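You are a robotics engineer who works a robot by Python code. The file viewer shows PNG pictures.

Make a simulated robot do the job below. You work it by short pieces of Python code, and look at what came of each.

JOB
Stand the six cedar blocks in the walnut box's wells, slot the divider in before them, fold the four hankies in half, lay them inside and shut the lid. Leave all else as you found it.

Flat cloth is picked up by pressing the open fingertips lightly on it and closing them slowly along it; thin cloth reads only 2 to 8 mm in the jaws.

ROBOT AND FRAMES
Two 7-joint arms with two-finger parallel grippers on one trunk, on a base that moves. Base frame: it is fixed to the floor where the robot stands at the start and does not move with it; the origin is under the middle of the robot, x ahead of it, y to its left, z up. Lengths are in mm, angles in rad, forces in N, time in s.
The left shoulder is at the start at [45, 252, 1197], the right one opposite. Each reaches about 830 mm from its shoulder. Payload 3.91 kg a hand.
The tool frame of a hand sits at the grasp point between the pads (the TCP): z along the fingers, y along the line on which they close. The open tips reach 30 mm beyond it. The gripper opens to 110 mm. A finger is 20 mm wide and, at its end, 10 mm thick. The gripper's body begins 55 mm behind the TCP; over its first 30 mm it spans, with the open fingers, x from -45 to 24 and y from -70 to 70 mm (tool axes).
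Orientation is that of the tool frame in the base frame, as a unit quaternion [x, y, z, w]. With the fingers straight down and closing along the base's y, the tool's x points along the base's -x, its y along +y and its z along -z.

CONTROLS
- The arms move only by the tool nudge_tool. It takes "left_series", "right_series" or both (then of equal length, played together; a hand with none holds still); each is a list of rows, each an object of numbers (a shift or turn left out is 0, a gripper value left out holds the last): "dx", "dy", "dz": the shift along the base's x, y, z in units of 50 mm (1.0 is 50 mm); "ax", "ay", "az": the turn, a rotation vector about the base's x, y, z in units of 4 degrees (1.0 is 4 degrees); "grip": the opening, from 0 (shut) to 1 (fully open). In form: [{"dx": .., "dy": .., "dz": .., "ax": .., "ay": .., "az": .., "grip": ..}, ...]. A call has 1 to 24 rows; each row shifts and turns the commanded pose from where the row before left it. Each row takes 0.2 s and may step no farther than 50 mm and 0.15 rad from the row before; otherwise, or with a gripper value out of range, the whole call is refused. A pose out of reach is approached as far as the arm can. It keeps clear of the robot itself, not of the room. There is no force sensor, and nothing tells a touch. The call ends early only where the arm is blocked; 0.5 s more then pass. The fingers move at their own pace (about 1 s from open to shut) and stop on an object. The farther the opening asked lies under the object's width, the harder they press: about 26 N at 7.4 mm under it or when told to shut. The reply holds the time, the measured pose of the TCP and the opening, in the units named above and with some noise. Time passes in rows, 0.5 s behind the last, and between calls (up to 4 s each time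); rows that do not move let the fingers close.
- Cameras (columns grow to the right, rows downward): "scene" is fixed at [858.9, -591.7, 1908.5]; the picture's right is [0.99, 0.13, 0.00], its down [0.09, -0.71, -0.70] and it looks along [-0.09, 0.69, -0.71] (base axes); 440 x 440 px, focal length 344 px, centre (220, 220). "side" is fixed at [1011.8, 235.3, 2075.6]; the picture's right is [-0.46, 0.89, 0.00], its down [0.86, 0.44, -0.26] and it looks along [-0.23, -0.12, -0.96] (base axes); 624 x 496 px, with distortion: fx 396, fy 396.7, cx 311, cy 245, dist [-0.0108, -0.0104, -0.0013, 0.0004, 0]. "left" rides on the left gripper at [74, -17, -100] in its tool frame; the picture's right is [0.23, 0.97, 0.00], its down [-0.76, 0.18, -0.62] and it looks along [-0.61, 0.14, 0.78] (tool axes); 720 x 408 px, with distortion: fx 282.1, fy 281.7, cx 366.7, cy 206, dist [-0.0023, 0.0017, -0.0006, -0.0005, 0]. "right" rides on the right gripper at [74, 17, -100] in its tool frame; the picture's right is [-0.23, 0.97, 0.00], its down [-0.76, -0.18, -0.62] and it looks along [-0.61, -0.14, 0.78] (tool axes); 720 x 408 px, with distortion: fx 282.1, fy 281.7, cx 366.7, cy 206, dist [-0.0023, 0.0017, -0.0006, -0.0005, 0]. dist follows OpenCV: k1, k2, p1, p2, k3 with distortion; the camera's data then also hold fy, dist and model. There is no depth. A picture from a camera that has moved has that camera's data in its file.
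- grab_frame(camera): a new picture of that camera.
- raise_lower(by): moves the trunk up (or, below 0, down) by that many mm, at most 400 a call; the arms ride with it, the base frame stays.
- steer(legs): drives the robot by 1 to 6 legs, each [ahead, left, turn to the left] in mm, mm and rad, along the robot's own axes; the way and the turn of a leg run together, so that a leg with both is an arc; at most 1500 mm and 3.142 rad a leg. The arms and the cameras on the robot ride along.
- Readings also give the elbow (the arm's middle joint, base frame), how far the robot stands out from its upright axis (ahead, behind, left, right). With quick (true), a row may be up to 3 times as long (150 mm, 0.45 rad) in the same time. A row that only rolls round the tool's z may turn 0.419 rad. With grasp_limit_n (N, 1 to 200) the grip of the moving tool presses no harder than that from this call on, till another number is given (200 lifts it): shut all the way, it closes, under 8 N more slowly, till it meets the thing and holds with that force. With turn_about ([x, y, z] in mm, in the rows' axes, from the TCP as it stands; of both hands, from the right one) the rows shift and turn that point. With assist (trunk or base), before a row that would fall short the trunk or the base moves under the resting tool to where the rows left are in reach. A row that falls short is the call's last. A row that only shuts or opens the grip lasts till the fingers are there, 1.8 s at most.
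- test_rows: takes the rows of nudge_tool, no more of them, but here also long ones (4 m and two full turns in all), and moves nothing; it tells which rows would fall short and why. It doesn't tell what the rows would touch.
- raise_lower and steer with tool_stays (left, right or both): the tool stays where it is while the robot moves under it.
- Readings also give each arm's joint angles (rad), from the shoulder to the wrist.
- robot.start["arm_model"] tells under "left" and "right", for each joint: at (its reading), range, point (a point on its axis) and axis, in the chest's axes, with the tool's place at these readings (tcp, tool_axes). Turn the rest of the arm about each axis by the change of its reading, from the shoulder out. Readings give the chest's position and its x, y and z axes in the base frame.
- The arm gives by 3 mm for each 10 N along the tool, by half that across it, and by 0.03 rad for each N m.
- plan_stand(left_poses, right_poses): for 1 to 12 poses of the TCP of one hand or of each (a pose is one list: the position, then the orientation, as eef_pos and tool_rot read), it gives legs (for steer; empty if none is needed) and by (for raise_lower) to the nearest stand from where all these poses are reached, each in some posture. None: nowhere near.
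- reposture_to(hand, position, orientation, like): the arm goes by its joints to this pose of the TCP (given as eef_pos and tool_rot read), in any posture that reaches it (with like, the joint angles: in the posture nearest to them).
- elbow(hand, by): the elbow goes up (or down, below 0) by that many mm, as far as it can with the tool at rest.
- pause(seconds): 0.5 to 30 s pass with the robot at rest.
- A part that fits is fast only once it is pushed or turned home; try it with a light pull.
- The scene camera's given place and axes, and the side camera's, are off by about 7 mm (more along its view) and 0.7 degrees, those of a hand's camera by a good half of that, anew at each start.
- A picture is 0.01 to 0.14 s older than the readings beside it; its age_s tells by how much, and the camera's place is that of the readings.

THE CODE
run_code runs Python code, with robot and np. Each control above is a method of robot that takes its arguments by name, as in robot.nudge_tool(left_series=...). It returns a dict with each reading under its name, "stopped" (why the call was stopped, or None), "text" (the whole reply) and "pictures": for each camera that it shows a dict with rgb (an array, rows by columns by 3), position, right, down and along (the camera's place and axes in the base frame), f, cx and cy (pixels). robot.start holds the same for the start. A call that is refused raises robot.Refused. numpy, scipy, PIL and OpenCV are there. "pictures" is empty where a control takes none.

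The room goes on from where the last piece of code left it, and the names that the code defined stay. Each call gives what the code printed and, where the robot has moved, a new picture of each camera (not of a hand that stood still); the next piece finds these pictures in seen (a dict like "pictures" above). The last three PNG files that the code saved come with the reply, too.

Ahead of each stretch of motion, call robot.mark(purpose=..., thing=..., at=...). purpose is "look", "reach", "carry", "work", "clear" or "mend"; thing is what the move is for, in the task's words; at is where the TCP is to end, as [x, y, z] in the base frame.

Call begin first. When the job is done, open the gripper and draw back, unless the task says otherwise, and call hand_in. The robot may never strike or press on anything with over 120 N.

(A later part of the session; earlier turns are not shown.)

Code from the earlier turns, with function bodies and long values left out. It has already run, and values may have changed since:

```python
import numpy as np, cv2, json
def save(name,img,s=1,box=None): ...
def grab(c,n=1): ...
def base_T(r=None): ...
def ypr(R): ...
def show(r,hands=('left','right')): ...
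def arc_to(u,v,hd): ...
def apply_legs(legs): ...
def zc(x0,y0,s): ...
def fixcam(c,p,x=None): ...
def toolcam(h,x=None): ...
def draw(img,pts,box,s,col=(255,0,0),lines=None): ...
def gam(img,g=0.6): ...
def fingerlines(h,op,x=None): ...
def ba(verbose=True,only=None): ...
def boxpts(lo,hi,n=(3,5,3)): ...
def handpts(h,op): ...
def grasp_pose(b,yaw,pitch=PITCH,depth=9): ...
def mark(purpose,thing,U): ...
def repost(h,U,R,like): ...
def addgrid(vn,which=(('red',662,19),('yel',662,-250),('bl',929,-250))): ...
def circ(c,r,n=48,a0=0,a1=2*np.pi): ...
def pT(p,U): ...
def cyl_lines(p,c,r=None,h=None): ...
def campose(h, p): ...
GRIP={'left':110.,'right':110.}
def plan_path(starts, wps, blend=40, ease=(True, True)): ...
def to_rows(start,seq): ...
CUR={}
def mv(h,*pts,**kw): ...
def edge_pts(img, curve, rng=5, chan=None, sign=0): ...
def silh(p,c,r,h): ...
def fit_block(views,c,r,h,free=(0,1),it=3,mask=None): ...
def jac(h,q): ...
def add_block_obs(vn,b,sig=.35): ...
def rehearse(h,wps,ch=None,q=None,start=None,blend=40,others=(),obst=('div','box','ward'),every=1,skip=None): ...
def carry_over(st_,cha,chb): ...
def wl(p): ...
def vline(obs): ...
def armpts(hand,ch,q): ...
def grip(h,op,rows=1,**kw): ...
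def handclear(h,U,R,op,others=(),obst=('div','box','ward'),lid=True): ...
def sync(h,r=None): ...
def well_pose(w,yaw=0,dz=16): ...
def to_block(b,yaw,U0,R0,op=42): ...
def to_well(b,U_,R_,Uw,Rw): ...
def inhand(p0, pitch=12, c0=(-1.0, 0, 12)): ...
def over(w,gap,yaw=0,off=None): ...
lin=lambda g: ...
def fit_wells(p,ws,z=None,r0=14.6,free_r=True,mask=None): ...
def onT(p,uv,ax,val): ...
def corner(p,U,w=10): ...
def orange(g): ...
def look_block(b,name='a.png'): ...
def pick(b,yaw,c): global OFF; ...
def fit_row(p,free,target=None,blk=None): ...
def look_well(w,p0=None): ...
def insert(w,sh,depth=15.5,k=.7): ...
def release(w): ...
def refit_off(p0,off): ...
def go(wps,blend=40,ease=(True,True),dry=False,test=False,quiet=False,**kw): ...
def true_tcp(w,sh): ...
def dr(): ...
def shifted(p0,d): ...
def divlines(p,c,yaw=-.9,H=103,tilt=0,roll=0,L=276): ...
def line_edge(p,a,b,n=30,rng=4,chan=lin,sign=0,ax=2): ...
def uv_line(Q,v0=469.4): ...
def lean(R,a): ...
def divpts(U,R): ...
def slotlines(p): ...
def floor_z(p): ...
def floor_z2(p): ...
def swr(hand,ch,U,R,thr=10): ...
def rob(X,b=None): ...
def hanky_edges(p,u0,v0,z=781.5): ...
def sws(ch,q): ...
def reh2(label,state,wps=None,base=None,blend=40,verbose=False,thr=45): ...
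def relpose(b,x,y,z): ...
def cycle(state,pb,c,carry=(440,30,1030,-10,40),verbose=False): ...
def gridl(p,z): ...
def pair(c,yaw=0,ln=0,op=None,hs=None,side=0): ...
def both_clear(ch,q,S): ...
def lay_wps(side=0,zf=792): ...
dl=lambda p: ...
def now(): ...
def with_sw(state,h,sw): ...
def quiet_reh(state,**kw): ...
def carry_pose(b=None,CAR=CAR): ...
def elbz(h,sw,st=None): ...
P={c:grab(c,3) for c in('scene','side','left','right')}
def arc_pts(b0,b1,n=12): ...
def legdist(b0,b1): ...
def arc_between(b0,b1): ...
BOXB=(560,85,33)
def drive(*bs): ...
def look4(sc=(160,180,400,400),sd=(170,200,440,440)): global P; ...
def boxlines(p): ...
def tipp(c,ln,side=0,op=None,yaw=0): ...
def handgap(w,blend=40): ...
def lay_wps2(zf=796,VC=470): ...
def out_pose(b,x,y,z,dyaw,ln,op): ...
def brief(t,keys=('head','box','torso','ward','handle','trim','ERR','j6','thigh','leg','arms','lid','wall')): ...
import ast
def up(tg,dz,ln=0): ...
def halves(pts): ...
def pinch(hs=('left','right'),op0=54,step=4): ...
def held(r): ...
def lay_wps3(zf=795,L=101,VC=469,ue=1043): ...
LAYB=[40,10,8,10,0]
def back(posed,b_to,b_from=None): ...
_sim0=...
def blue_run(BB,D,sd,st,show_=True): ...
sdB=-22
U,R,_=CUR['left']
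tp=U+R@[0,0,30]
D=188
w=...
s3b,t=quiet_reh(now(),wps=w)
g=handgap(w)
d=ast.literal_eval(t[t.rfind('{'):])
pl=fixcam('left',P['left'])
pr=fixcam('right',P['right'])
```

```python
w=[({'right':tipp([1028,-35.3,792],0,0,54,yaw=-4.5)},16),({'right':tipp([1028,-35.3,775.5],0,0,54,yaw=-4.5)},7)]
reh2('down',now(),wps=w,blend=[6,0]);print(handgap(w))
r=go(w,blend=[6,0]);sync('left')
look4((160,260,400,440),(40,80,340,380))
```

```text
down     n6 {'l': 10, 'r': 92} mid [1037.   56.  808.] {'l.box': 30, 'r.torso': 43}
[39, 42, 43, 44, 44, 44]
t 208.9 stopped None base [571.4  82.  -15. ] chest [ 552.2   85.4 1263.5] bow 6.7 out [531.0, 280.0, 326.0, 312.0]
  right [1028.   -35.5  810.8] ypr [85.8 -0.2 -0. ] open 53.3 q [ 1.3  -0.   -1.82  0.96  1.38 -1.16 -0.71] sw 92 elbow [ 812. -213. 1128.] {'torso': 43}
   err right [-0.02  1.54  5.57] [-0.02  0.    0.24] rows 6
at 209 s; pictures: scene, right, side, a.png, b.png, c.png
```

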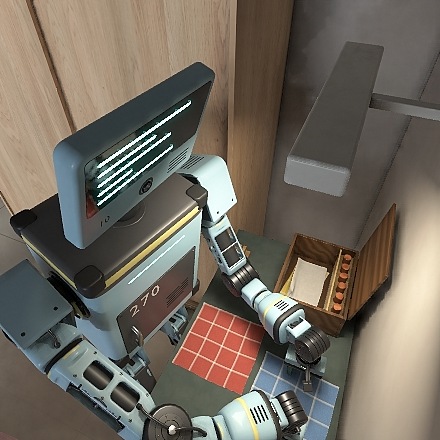

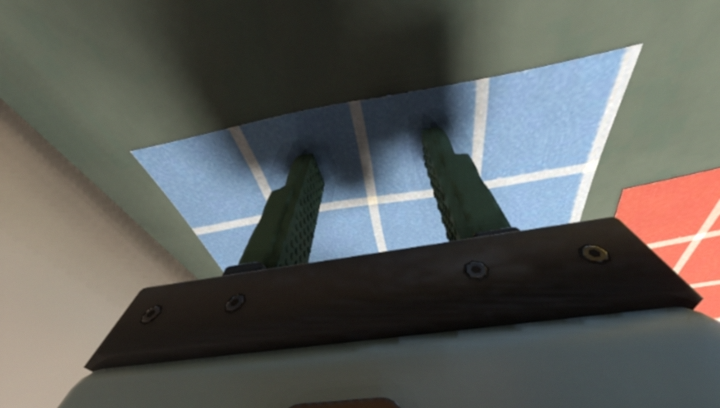

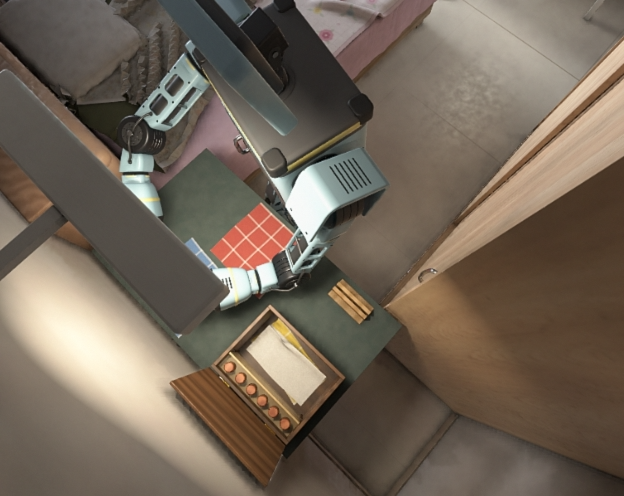

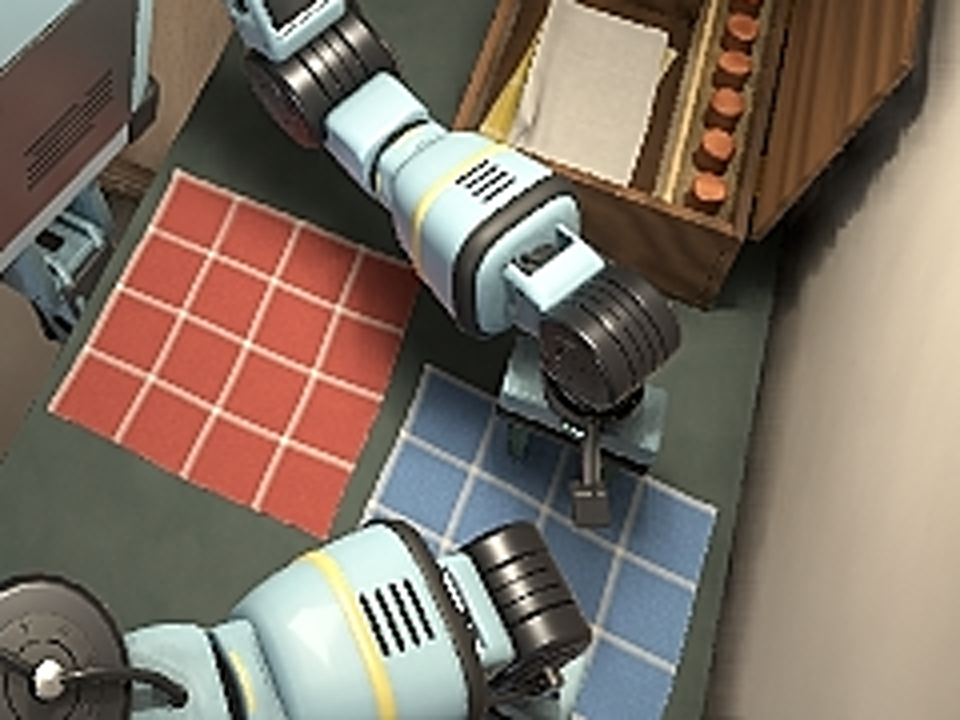

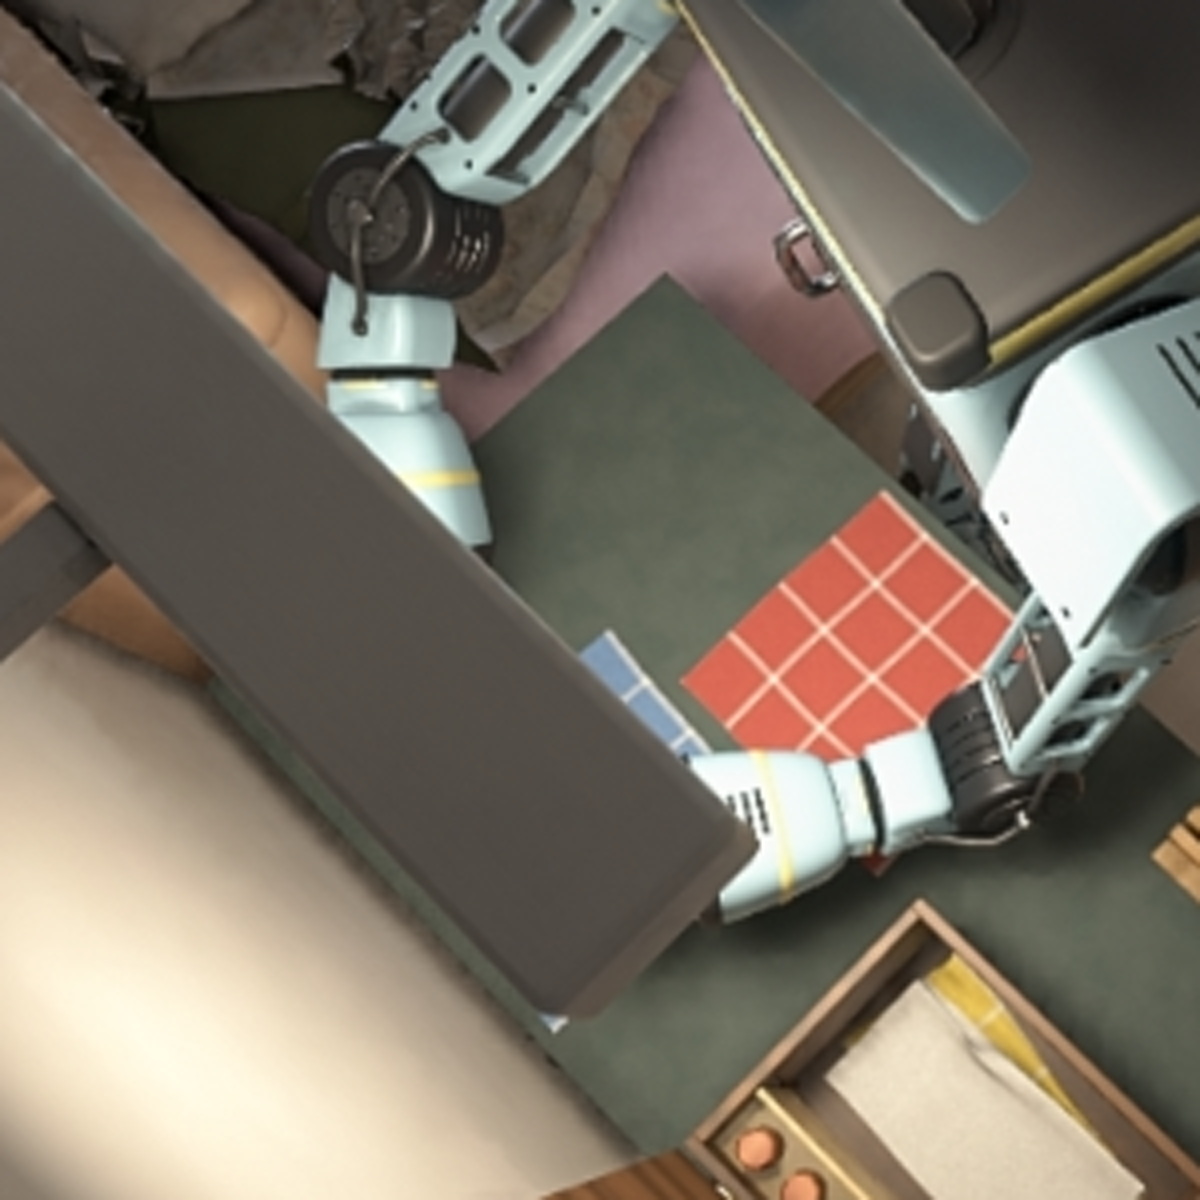

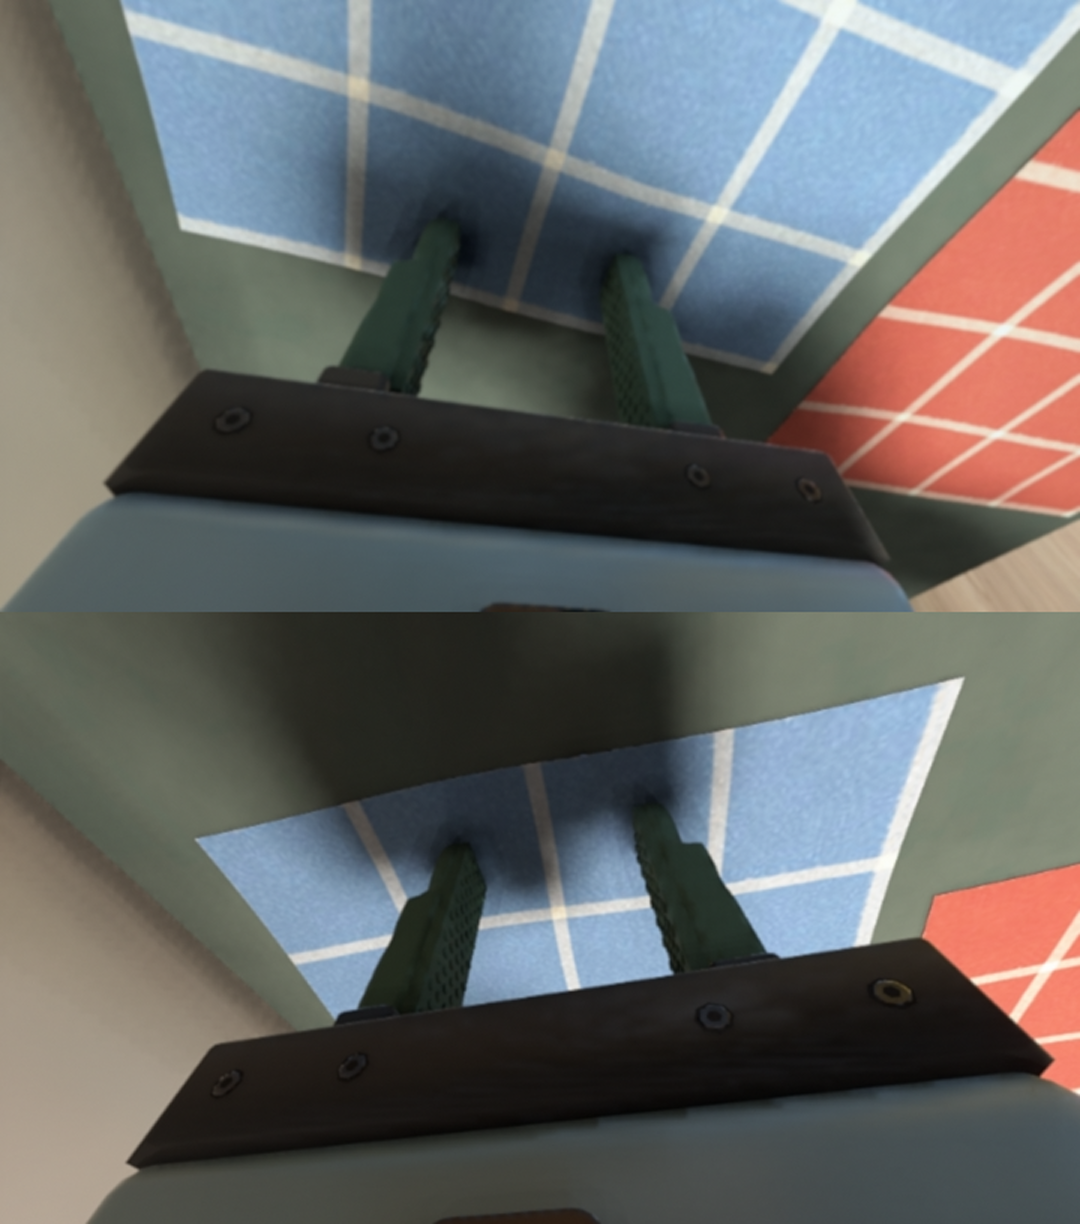

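```python
def pinch(dz={'left':-1.5,'right':-.5},op0=54,step=6):
    ops=list(np.arange(op0-step,1,-step))+[0];n=len(ops)
    r=robot.nudge_tool(**{h+'_series':[{'dz':dz[h]/50/n,'grip':float(o/110)} for o in ops]+[{'grip':0.}] for h in dz})
    for h in dz:GRIP[h]=0;sync(h)
    show(r,list(dz));return r
r=pinch()
look4((160,260,400,440),(40,80,340,380))
```

```text
t 217.5 stopped None base [571.4  82.  -15. ] chest [ 553.9   86.  1262.3] bow 6.8 out [530.0, 280.0, 327.0, 312.0]
  left [1043.   149.7  810.4] ypr [89.9 -0.4 -0.3] open 5.4 q [ 0.46  0.07 -0.27  1.5   0.16 -1.8   2.11] sw 10 elbow [778. 305. 955.] {'box': 27, 'torso': 49}
  right [1028.   -34.7  811.9] ypr [85.6  0.3 -0.2] open 6.3 q [ 1.31  0.   -1.81  0.96  1.37 -1.16 -0.7 ] sw 92 elbow [ 810. -215. 1128.] {'torso': 44}
at 218 s; pictures: scene, right, left, side, a.png, b.png, c.png
```

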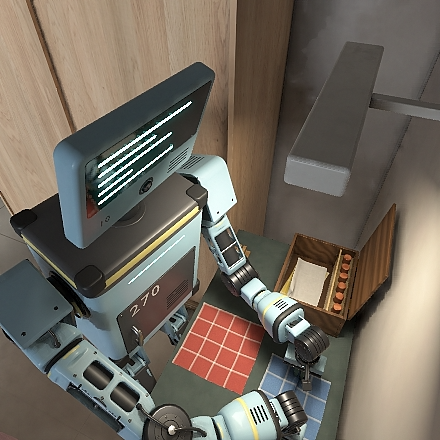

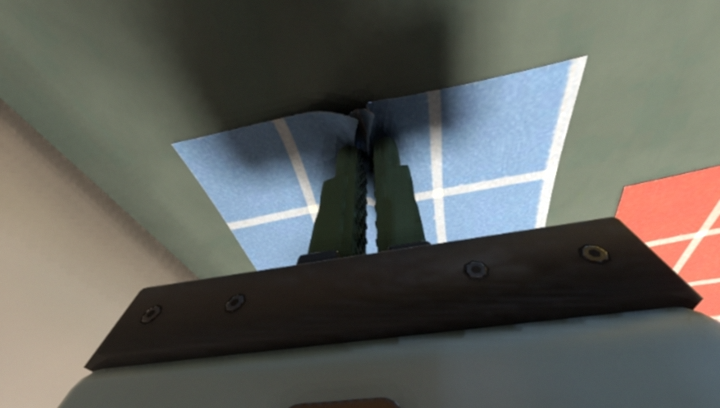

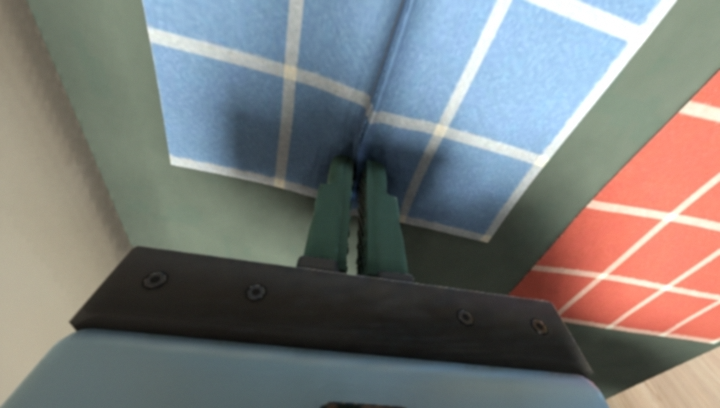

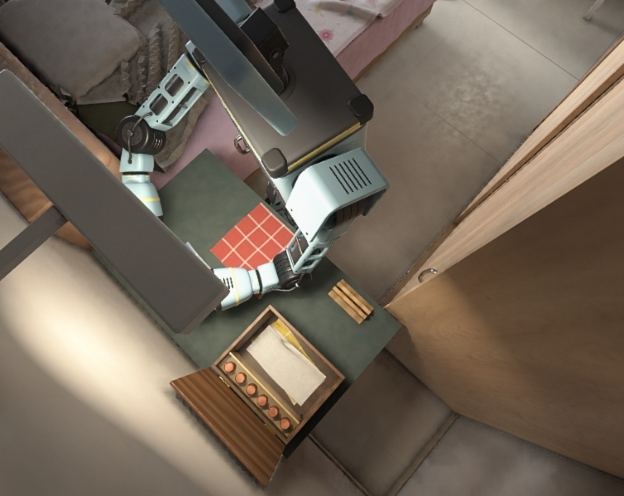

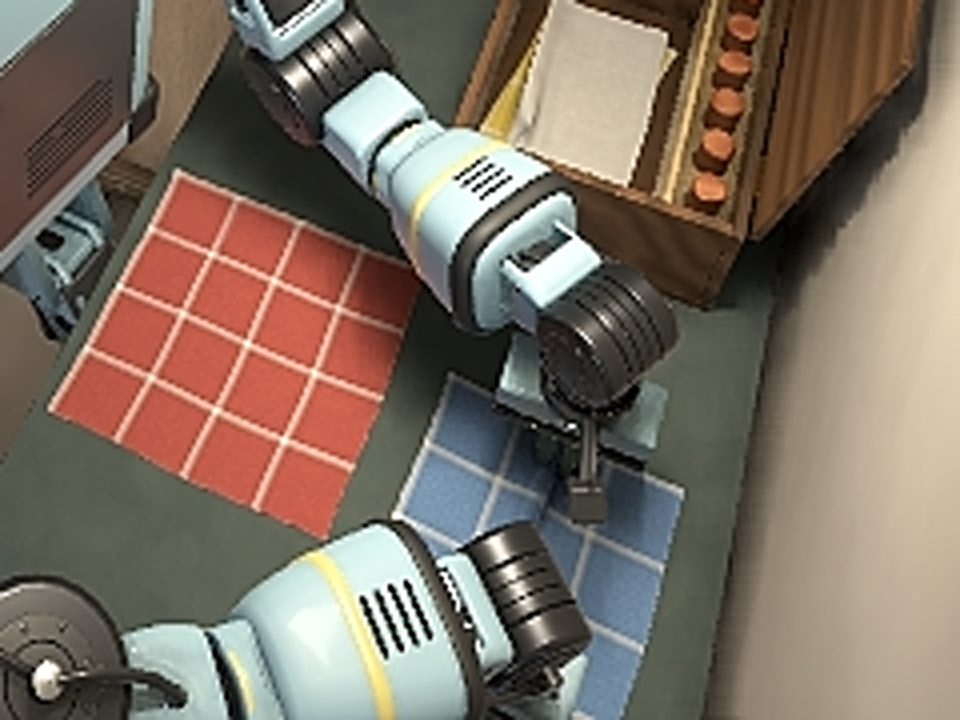

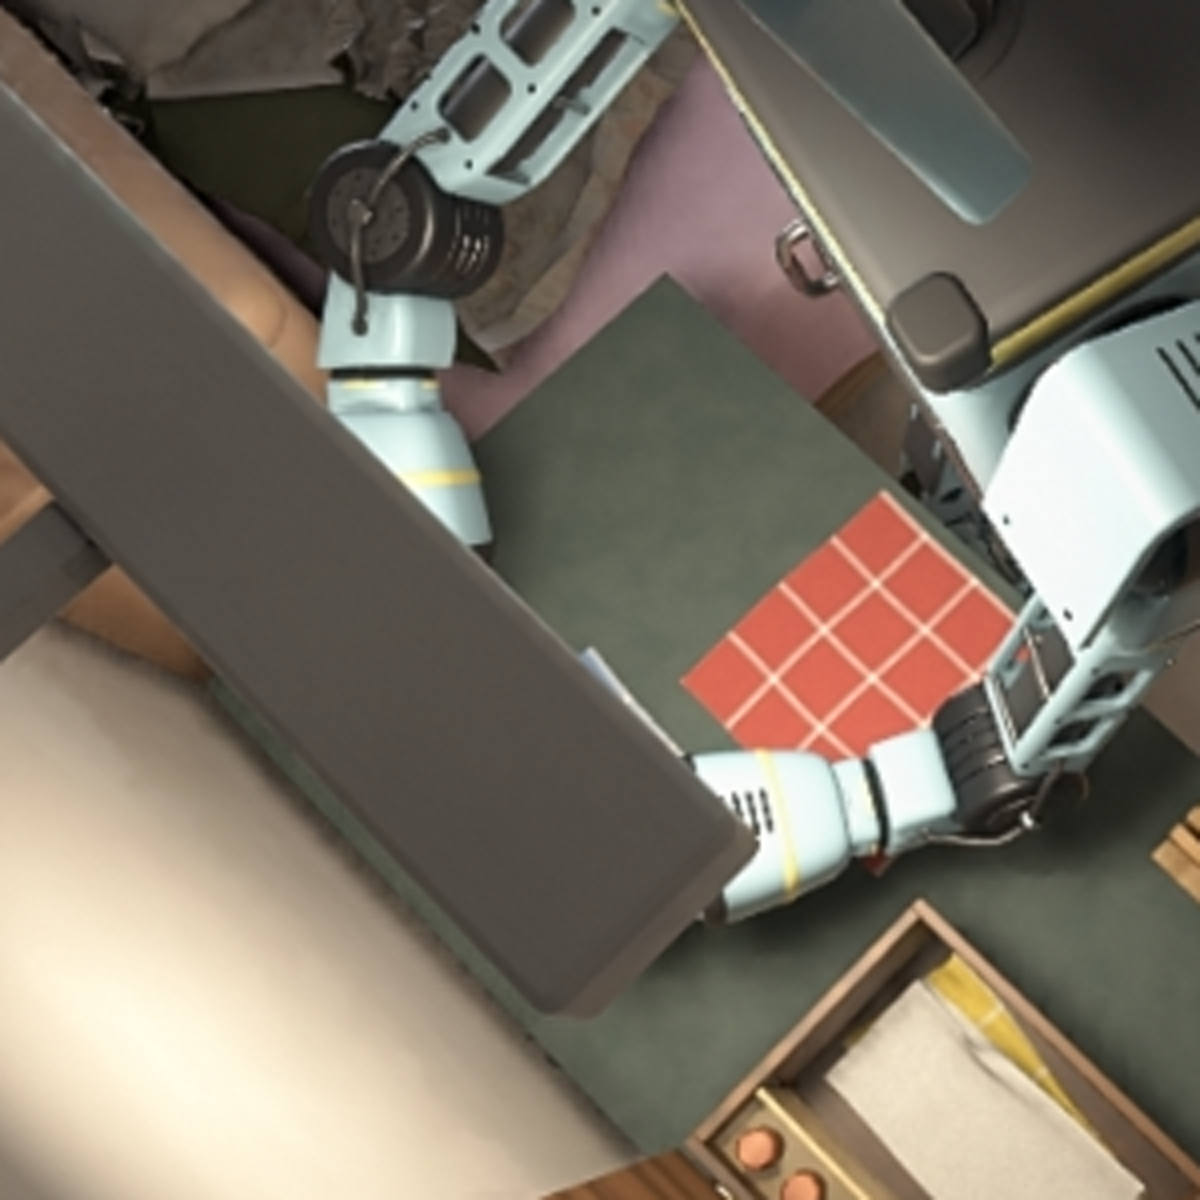

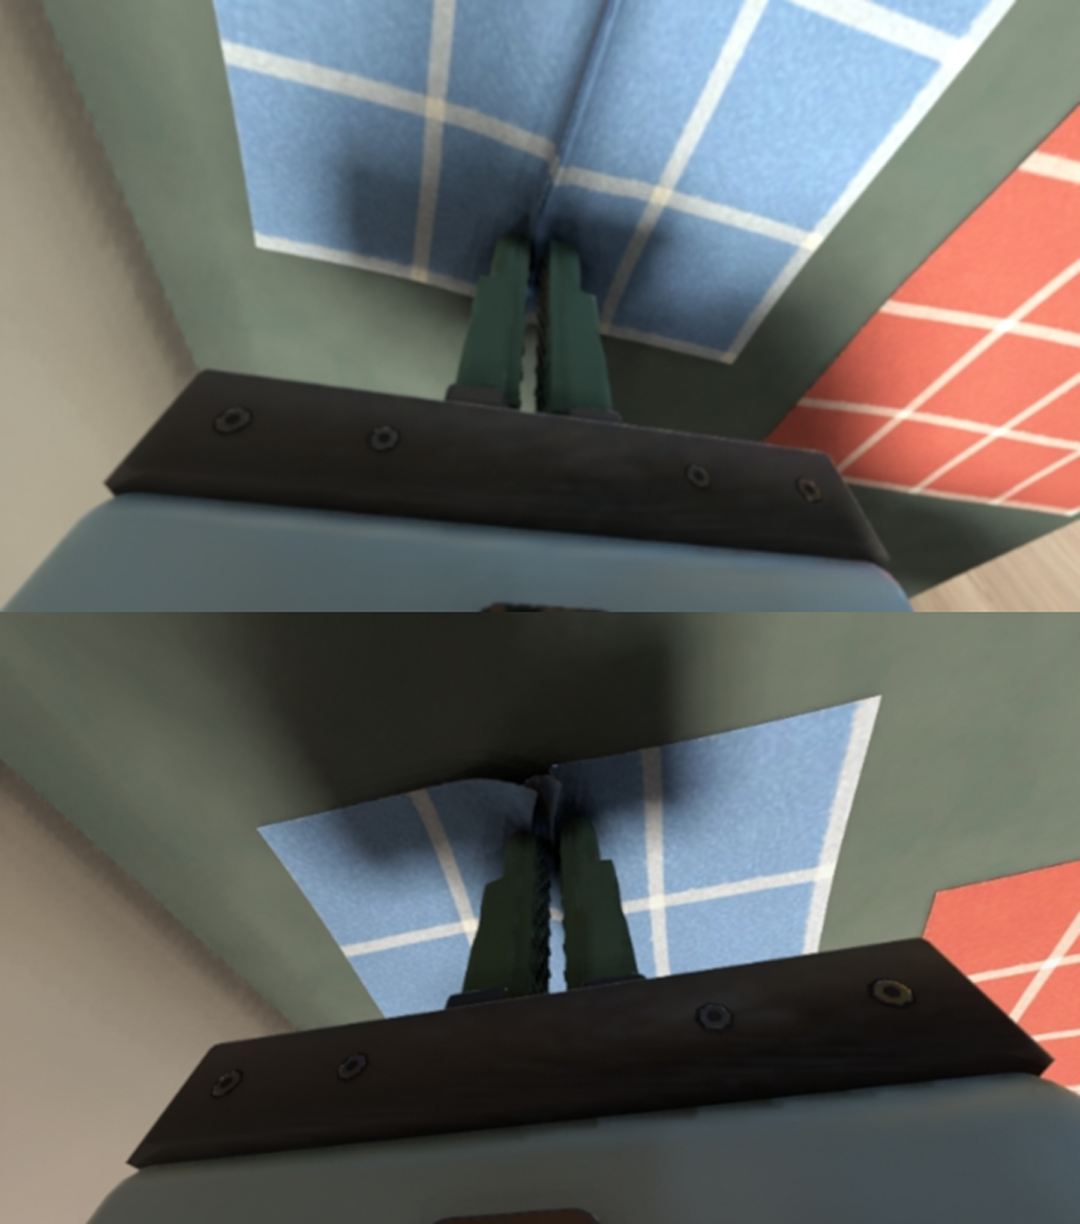

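```python
halves({'left':[(170.5,164.5),(487.5,241.5)],'right':[(171.5,144),(587.5,55)]})
pL=grab('left',8);pR=grab('right',8)
save('a.png',gam(pR['rgb'],.4),6,(290,70,450,220))
save('b.png',gam(pL['rgb'],.6),4,(260,0,470,260))
```

```text
left [array([1142.2,  165.8]), array([948.4, 182.8])] hand [1044.3  150.   811.6] far 98.0 near 95.9
right [array([1120.7,  -70.8]), array([929.9, -53.7])] hand [1028.8  -34.4  811.8] far 92.0 near 98.9
at 218 s; pictures: a.png, b.png
```

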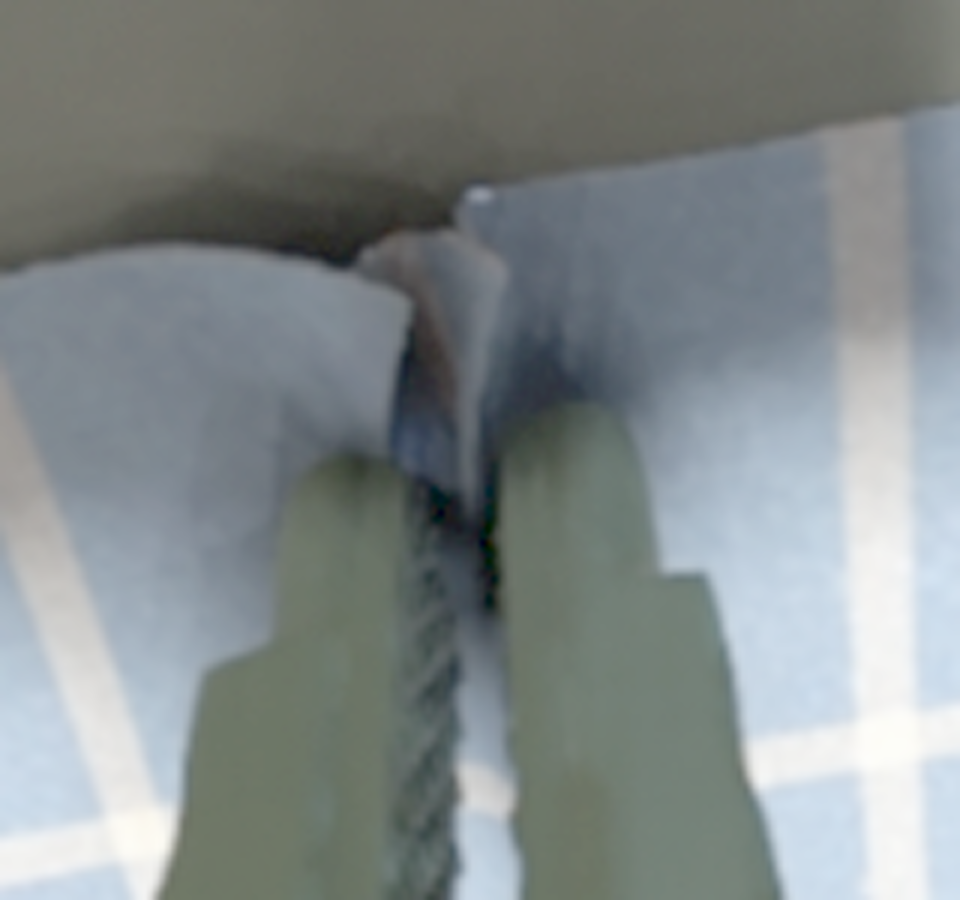

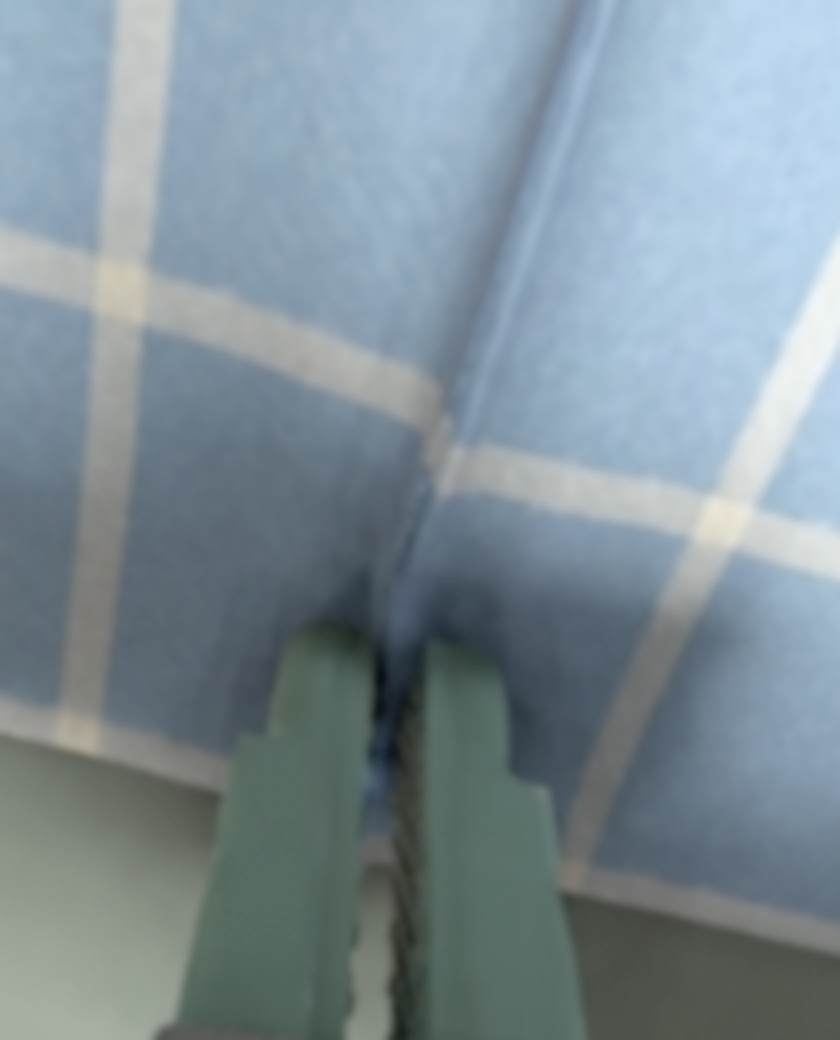

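```python
mid=(CUR['left'][0]+CUR['right'][0])/2-[0,0,30];HS=90.8
CARB=(480,95,1042,-6,37)
w=[(pair(mid+[0,0,45],-4.8,7,0),12),(pair(mid+[-2,6,145],-7,22,0),22),(carry_pose(base_T(),CARB),32)]
s4,t=quiet_reh(now(),wps=w);print(t)
s5=reh2('drive',s4,base=BOXB);s6=reh2('lay',s5,wps=lay_wps3(800),blend=LAYB)
go(w,test=True)
```

```text
n13 {'l': 18, 'r': 98} mid [1043.   56. 1066.] {'l.box': 28, 'l.j6': 16, 'r.head': 41}
  drive    n0 {'l': 18, 'r': 98} mid [ 892.  417. 1064.] {'l.j6': 24, 'thigh': 29}
  lay      n20 {'l': 24, 'r': 82} mid [965. 469. 864.] {'l.ward': 44, 'l.handle': 30, 'l.trim': 33, 'l.j6': 29, 'r.torso': 35, 'r.fing-rside': 39, 'l.fing-lside': 38, 'r.fing-divider': 17, 'l.fing-divider': 17, 'l.motor-lside': 12, 'r.rail-front': 13}
13 rows: every row is in reach
at 218 s; pictures: scene, side
```

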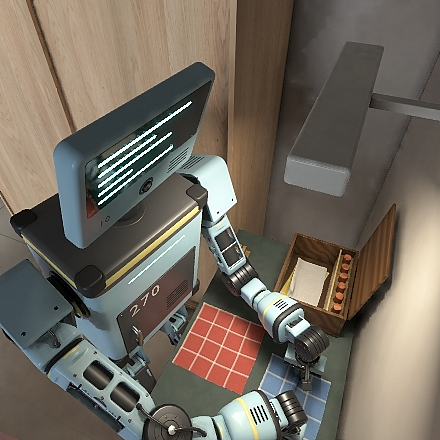

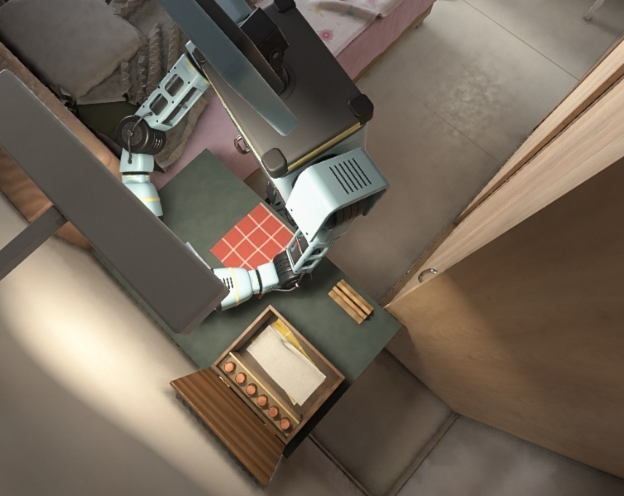

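```python
r=go(w)
look4((160,240,400,440),(40,80,340,380))
```

```text
t 221.2 stopped None base [571.4  82.  -15. ] chest [ 554.5   85.9 1262. ] bow 6.9 out [495.0, 280.0, 374.0, 349.0]
  left [1072.2  144.1 1059.9] ypr [ 69.4   0.  -36.6] open 2.7 q [ 0.6   0.2  -0.3   2.15  0.21 -1.91  1.9 ] sw 18 elbow [823. 335. 981.] {'box': 29}
  right [1005.9  -34.4 1058. ] ypr [ 69.   -0.2 -36.8] open 2.4 q [ 1.76  0.2  -1.79  1.86  0.95 -1.51  0.28] sw 101 elbow [ 818. -283. 1274.] {}
   err left [-2.    4.07 -7.61] [0.41 0.03 0.35] rows 13
   err right [-4.69 -4.44 -7.57] [-0.09  0.43  0.09] rows 13
at 222 s; pictures: scene, right, left, side, a.png, b.png, c.png
```

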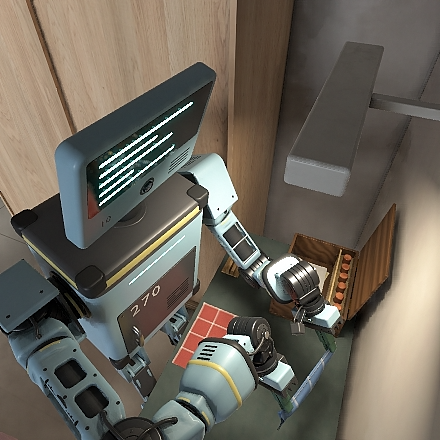

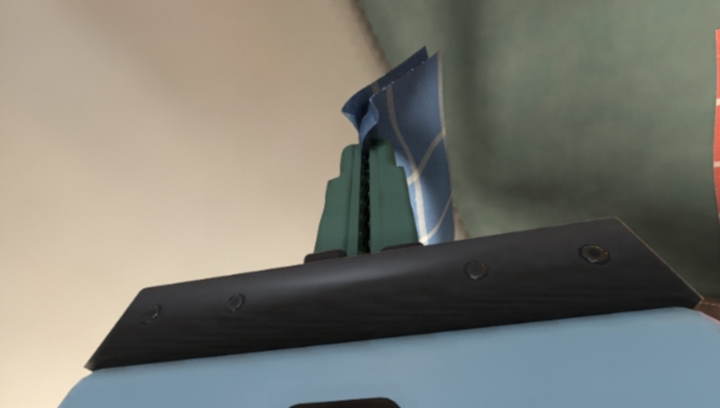

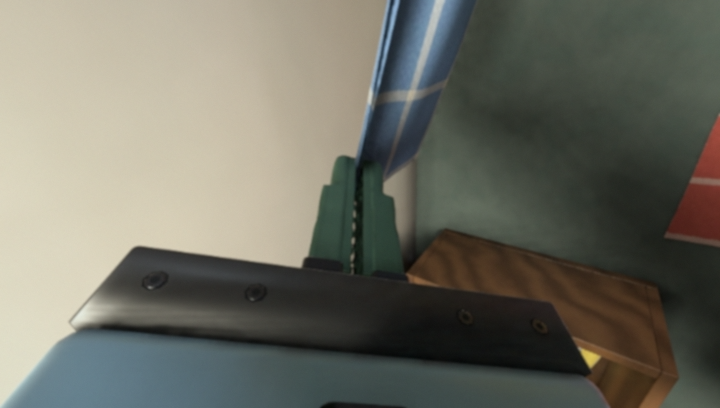

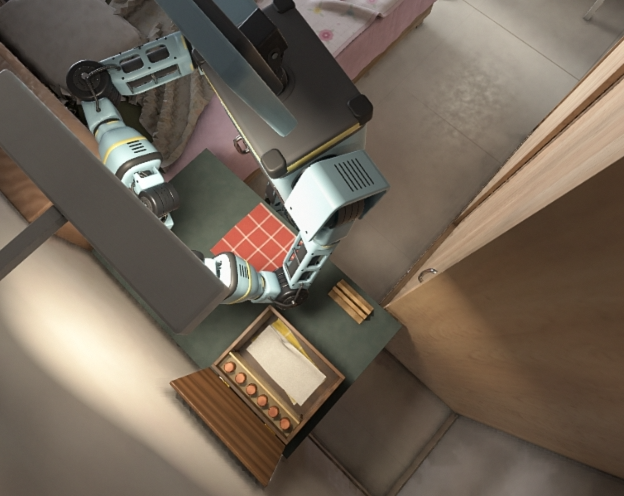

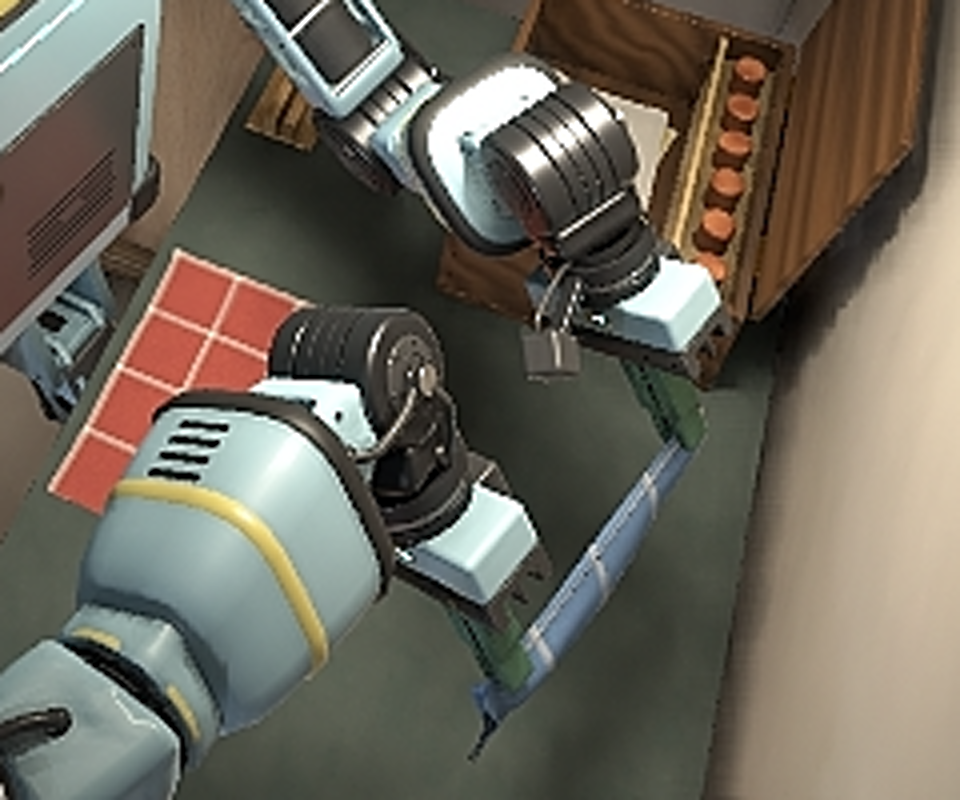

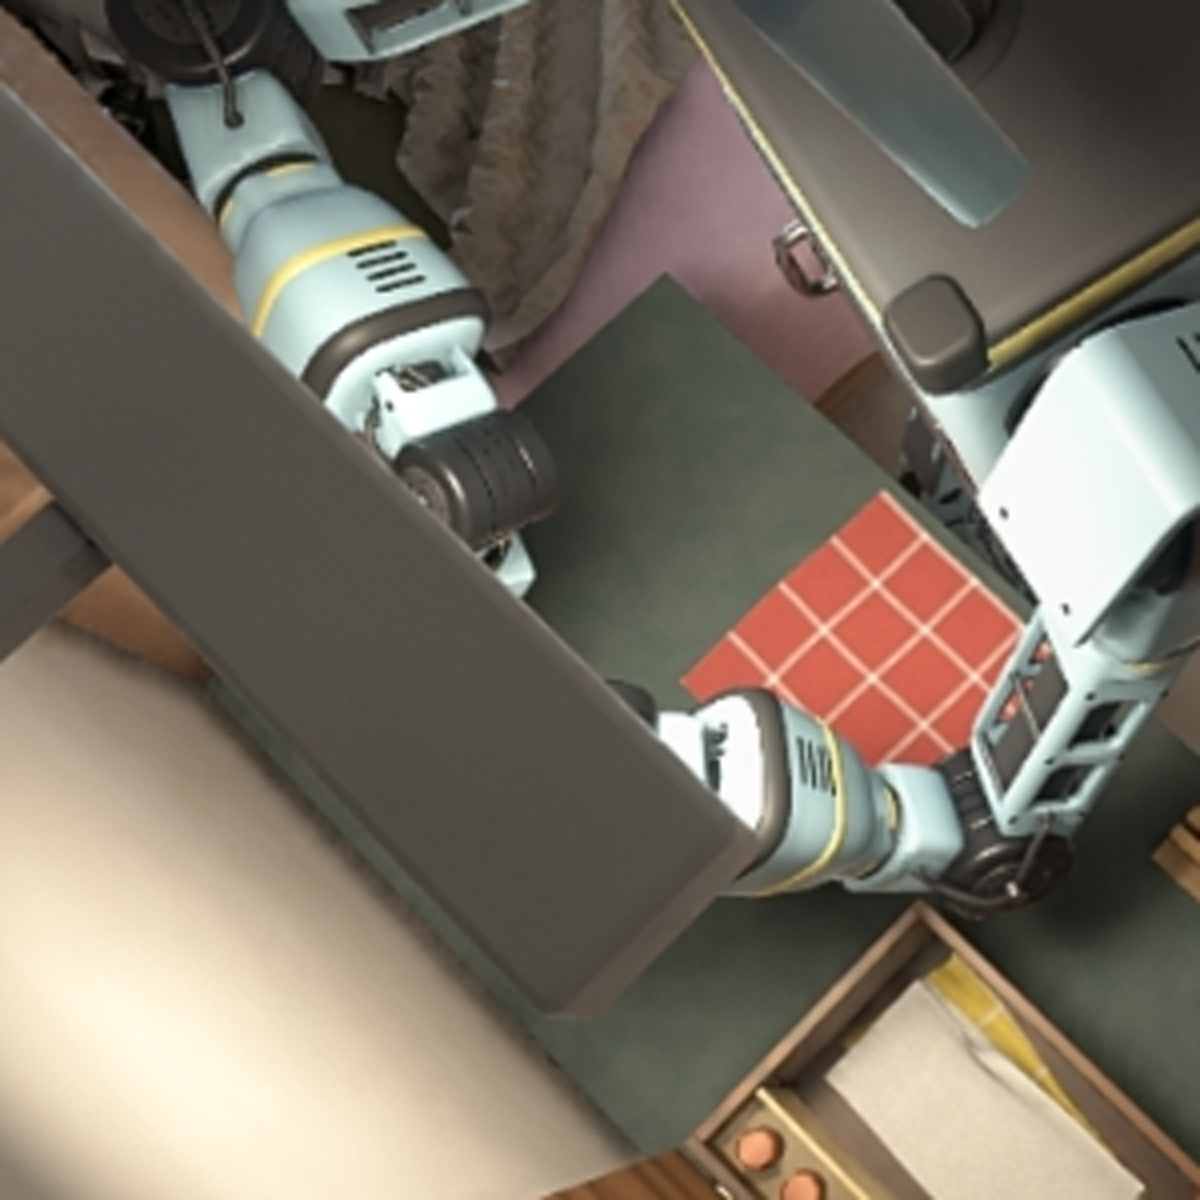

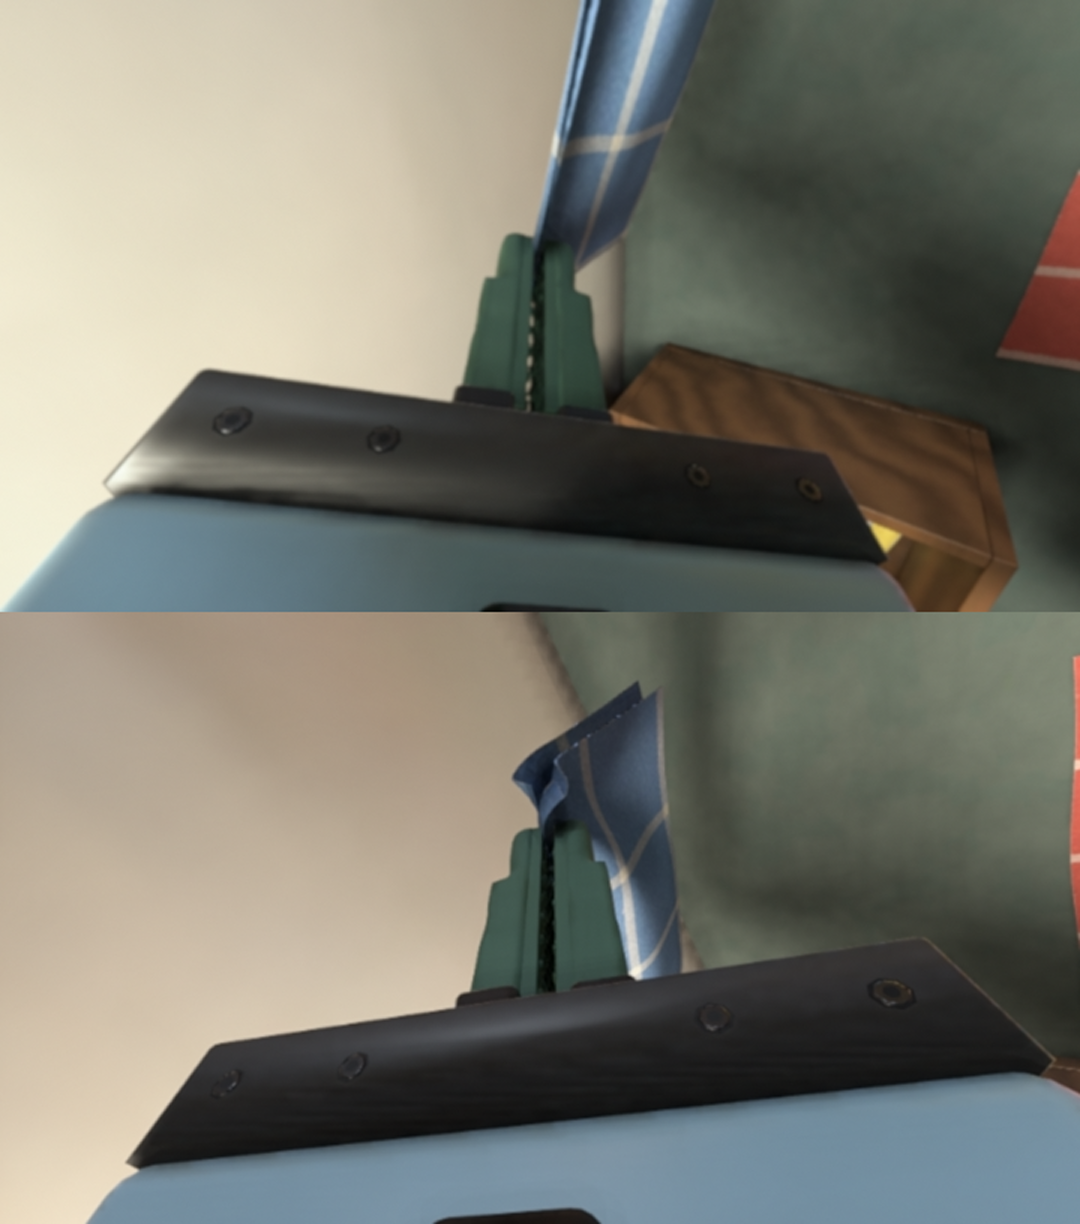

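```python
d=CUR['left'][0]-CUR['right'][0];print(np.linalg.norm(d));d/=np.linalg.norm(d)
mark('carry','blue hanky',[968,469,866])
r=go([({'left':(CUR['left'][0]-3*d,CUR['left'][1],0),'right':(CUR['right'][0]+3*d,CUR['right'][1],0)},10)],ease=(False,False))
if held(r):
    s5,t=quiet_reh(now(),base=BOXB);print(t)
    r=drive(BOXB)
look4()
```

```text
190.50593319645645
t 222.3 stopped None base [571.4  82.  -15. ] chest [ 554.6   86.  1262. ] bow 6.9 out [495.0, 280.0, 372.0, 345.0]
  left [1070.   141.7 1059. ] ypr [ 69.4   0.4 -36.9] open 2.7 q [ 0.6   0.2  -0.32  2.15  0.2  -1.9   1.9 ] sw 18 elbow [824. 335. 982.] {'box': 29}
  right [1008.2  -30.5 1058.2] ypr [ 68.8  -0.2 -36.6] open 2.4 q [ 1.76  0.18 -1.79  1.85  0.95 -1.52  0.28] sw 101 elbow [ 820. -279. 1276.] {}
   err left [-1.32 -0.28 -0.27] [0.07 0.11 0.02] rows 1
   err right [ 1.35  1.43 -1.33] [ 0.08 -0.06  0.07] rows 1
n0 {'l': 18, 'r': 100} mid [ 890.  414. 1057.] {'l.j6': 26, 'r.ERR': -1, 'thigh': 29}
t 226.0 stopped None base [560.8  85.8  34.5] chest [ 546.3   75.5 1262. ] bow 6.9 out [495.0, 280.0, 372.0, 345.0]
  left [ 840.6  502.9 1059.2] ypr [118.7   0.4 -37. ] open 2.4 q [ 0.6   0.2  -0.32  2.15  0.2  -1.9   1.9 ] sw 18 elbow [531. 441. 980.] {}
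  right [ 929.5  342.2 1056.8] ypr [118.2  -0.2 -36.7] open 2.4 q [ 1.76  0.18 -1.79  1.85  0.95 -1.52  0.28] sw 101 elbow [ 996.   39. 1274.] {}
at 227 s; pictures: scene, right, left, side, a.png, b.png, c.png
```

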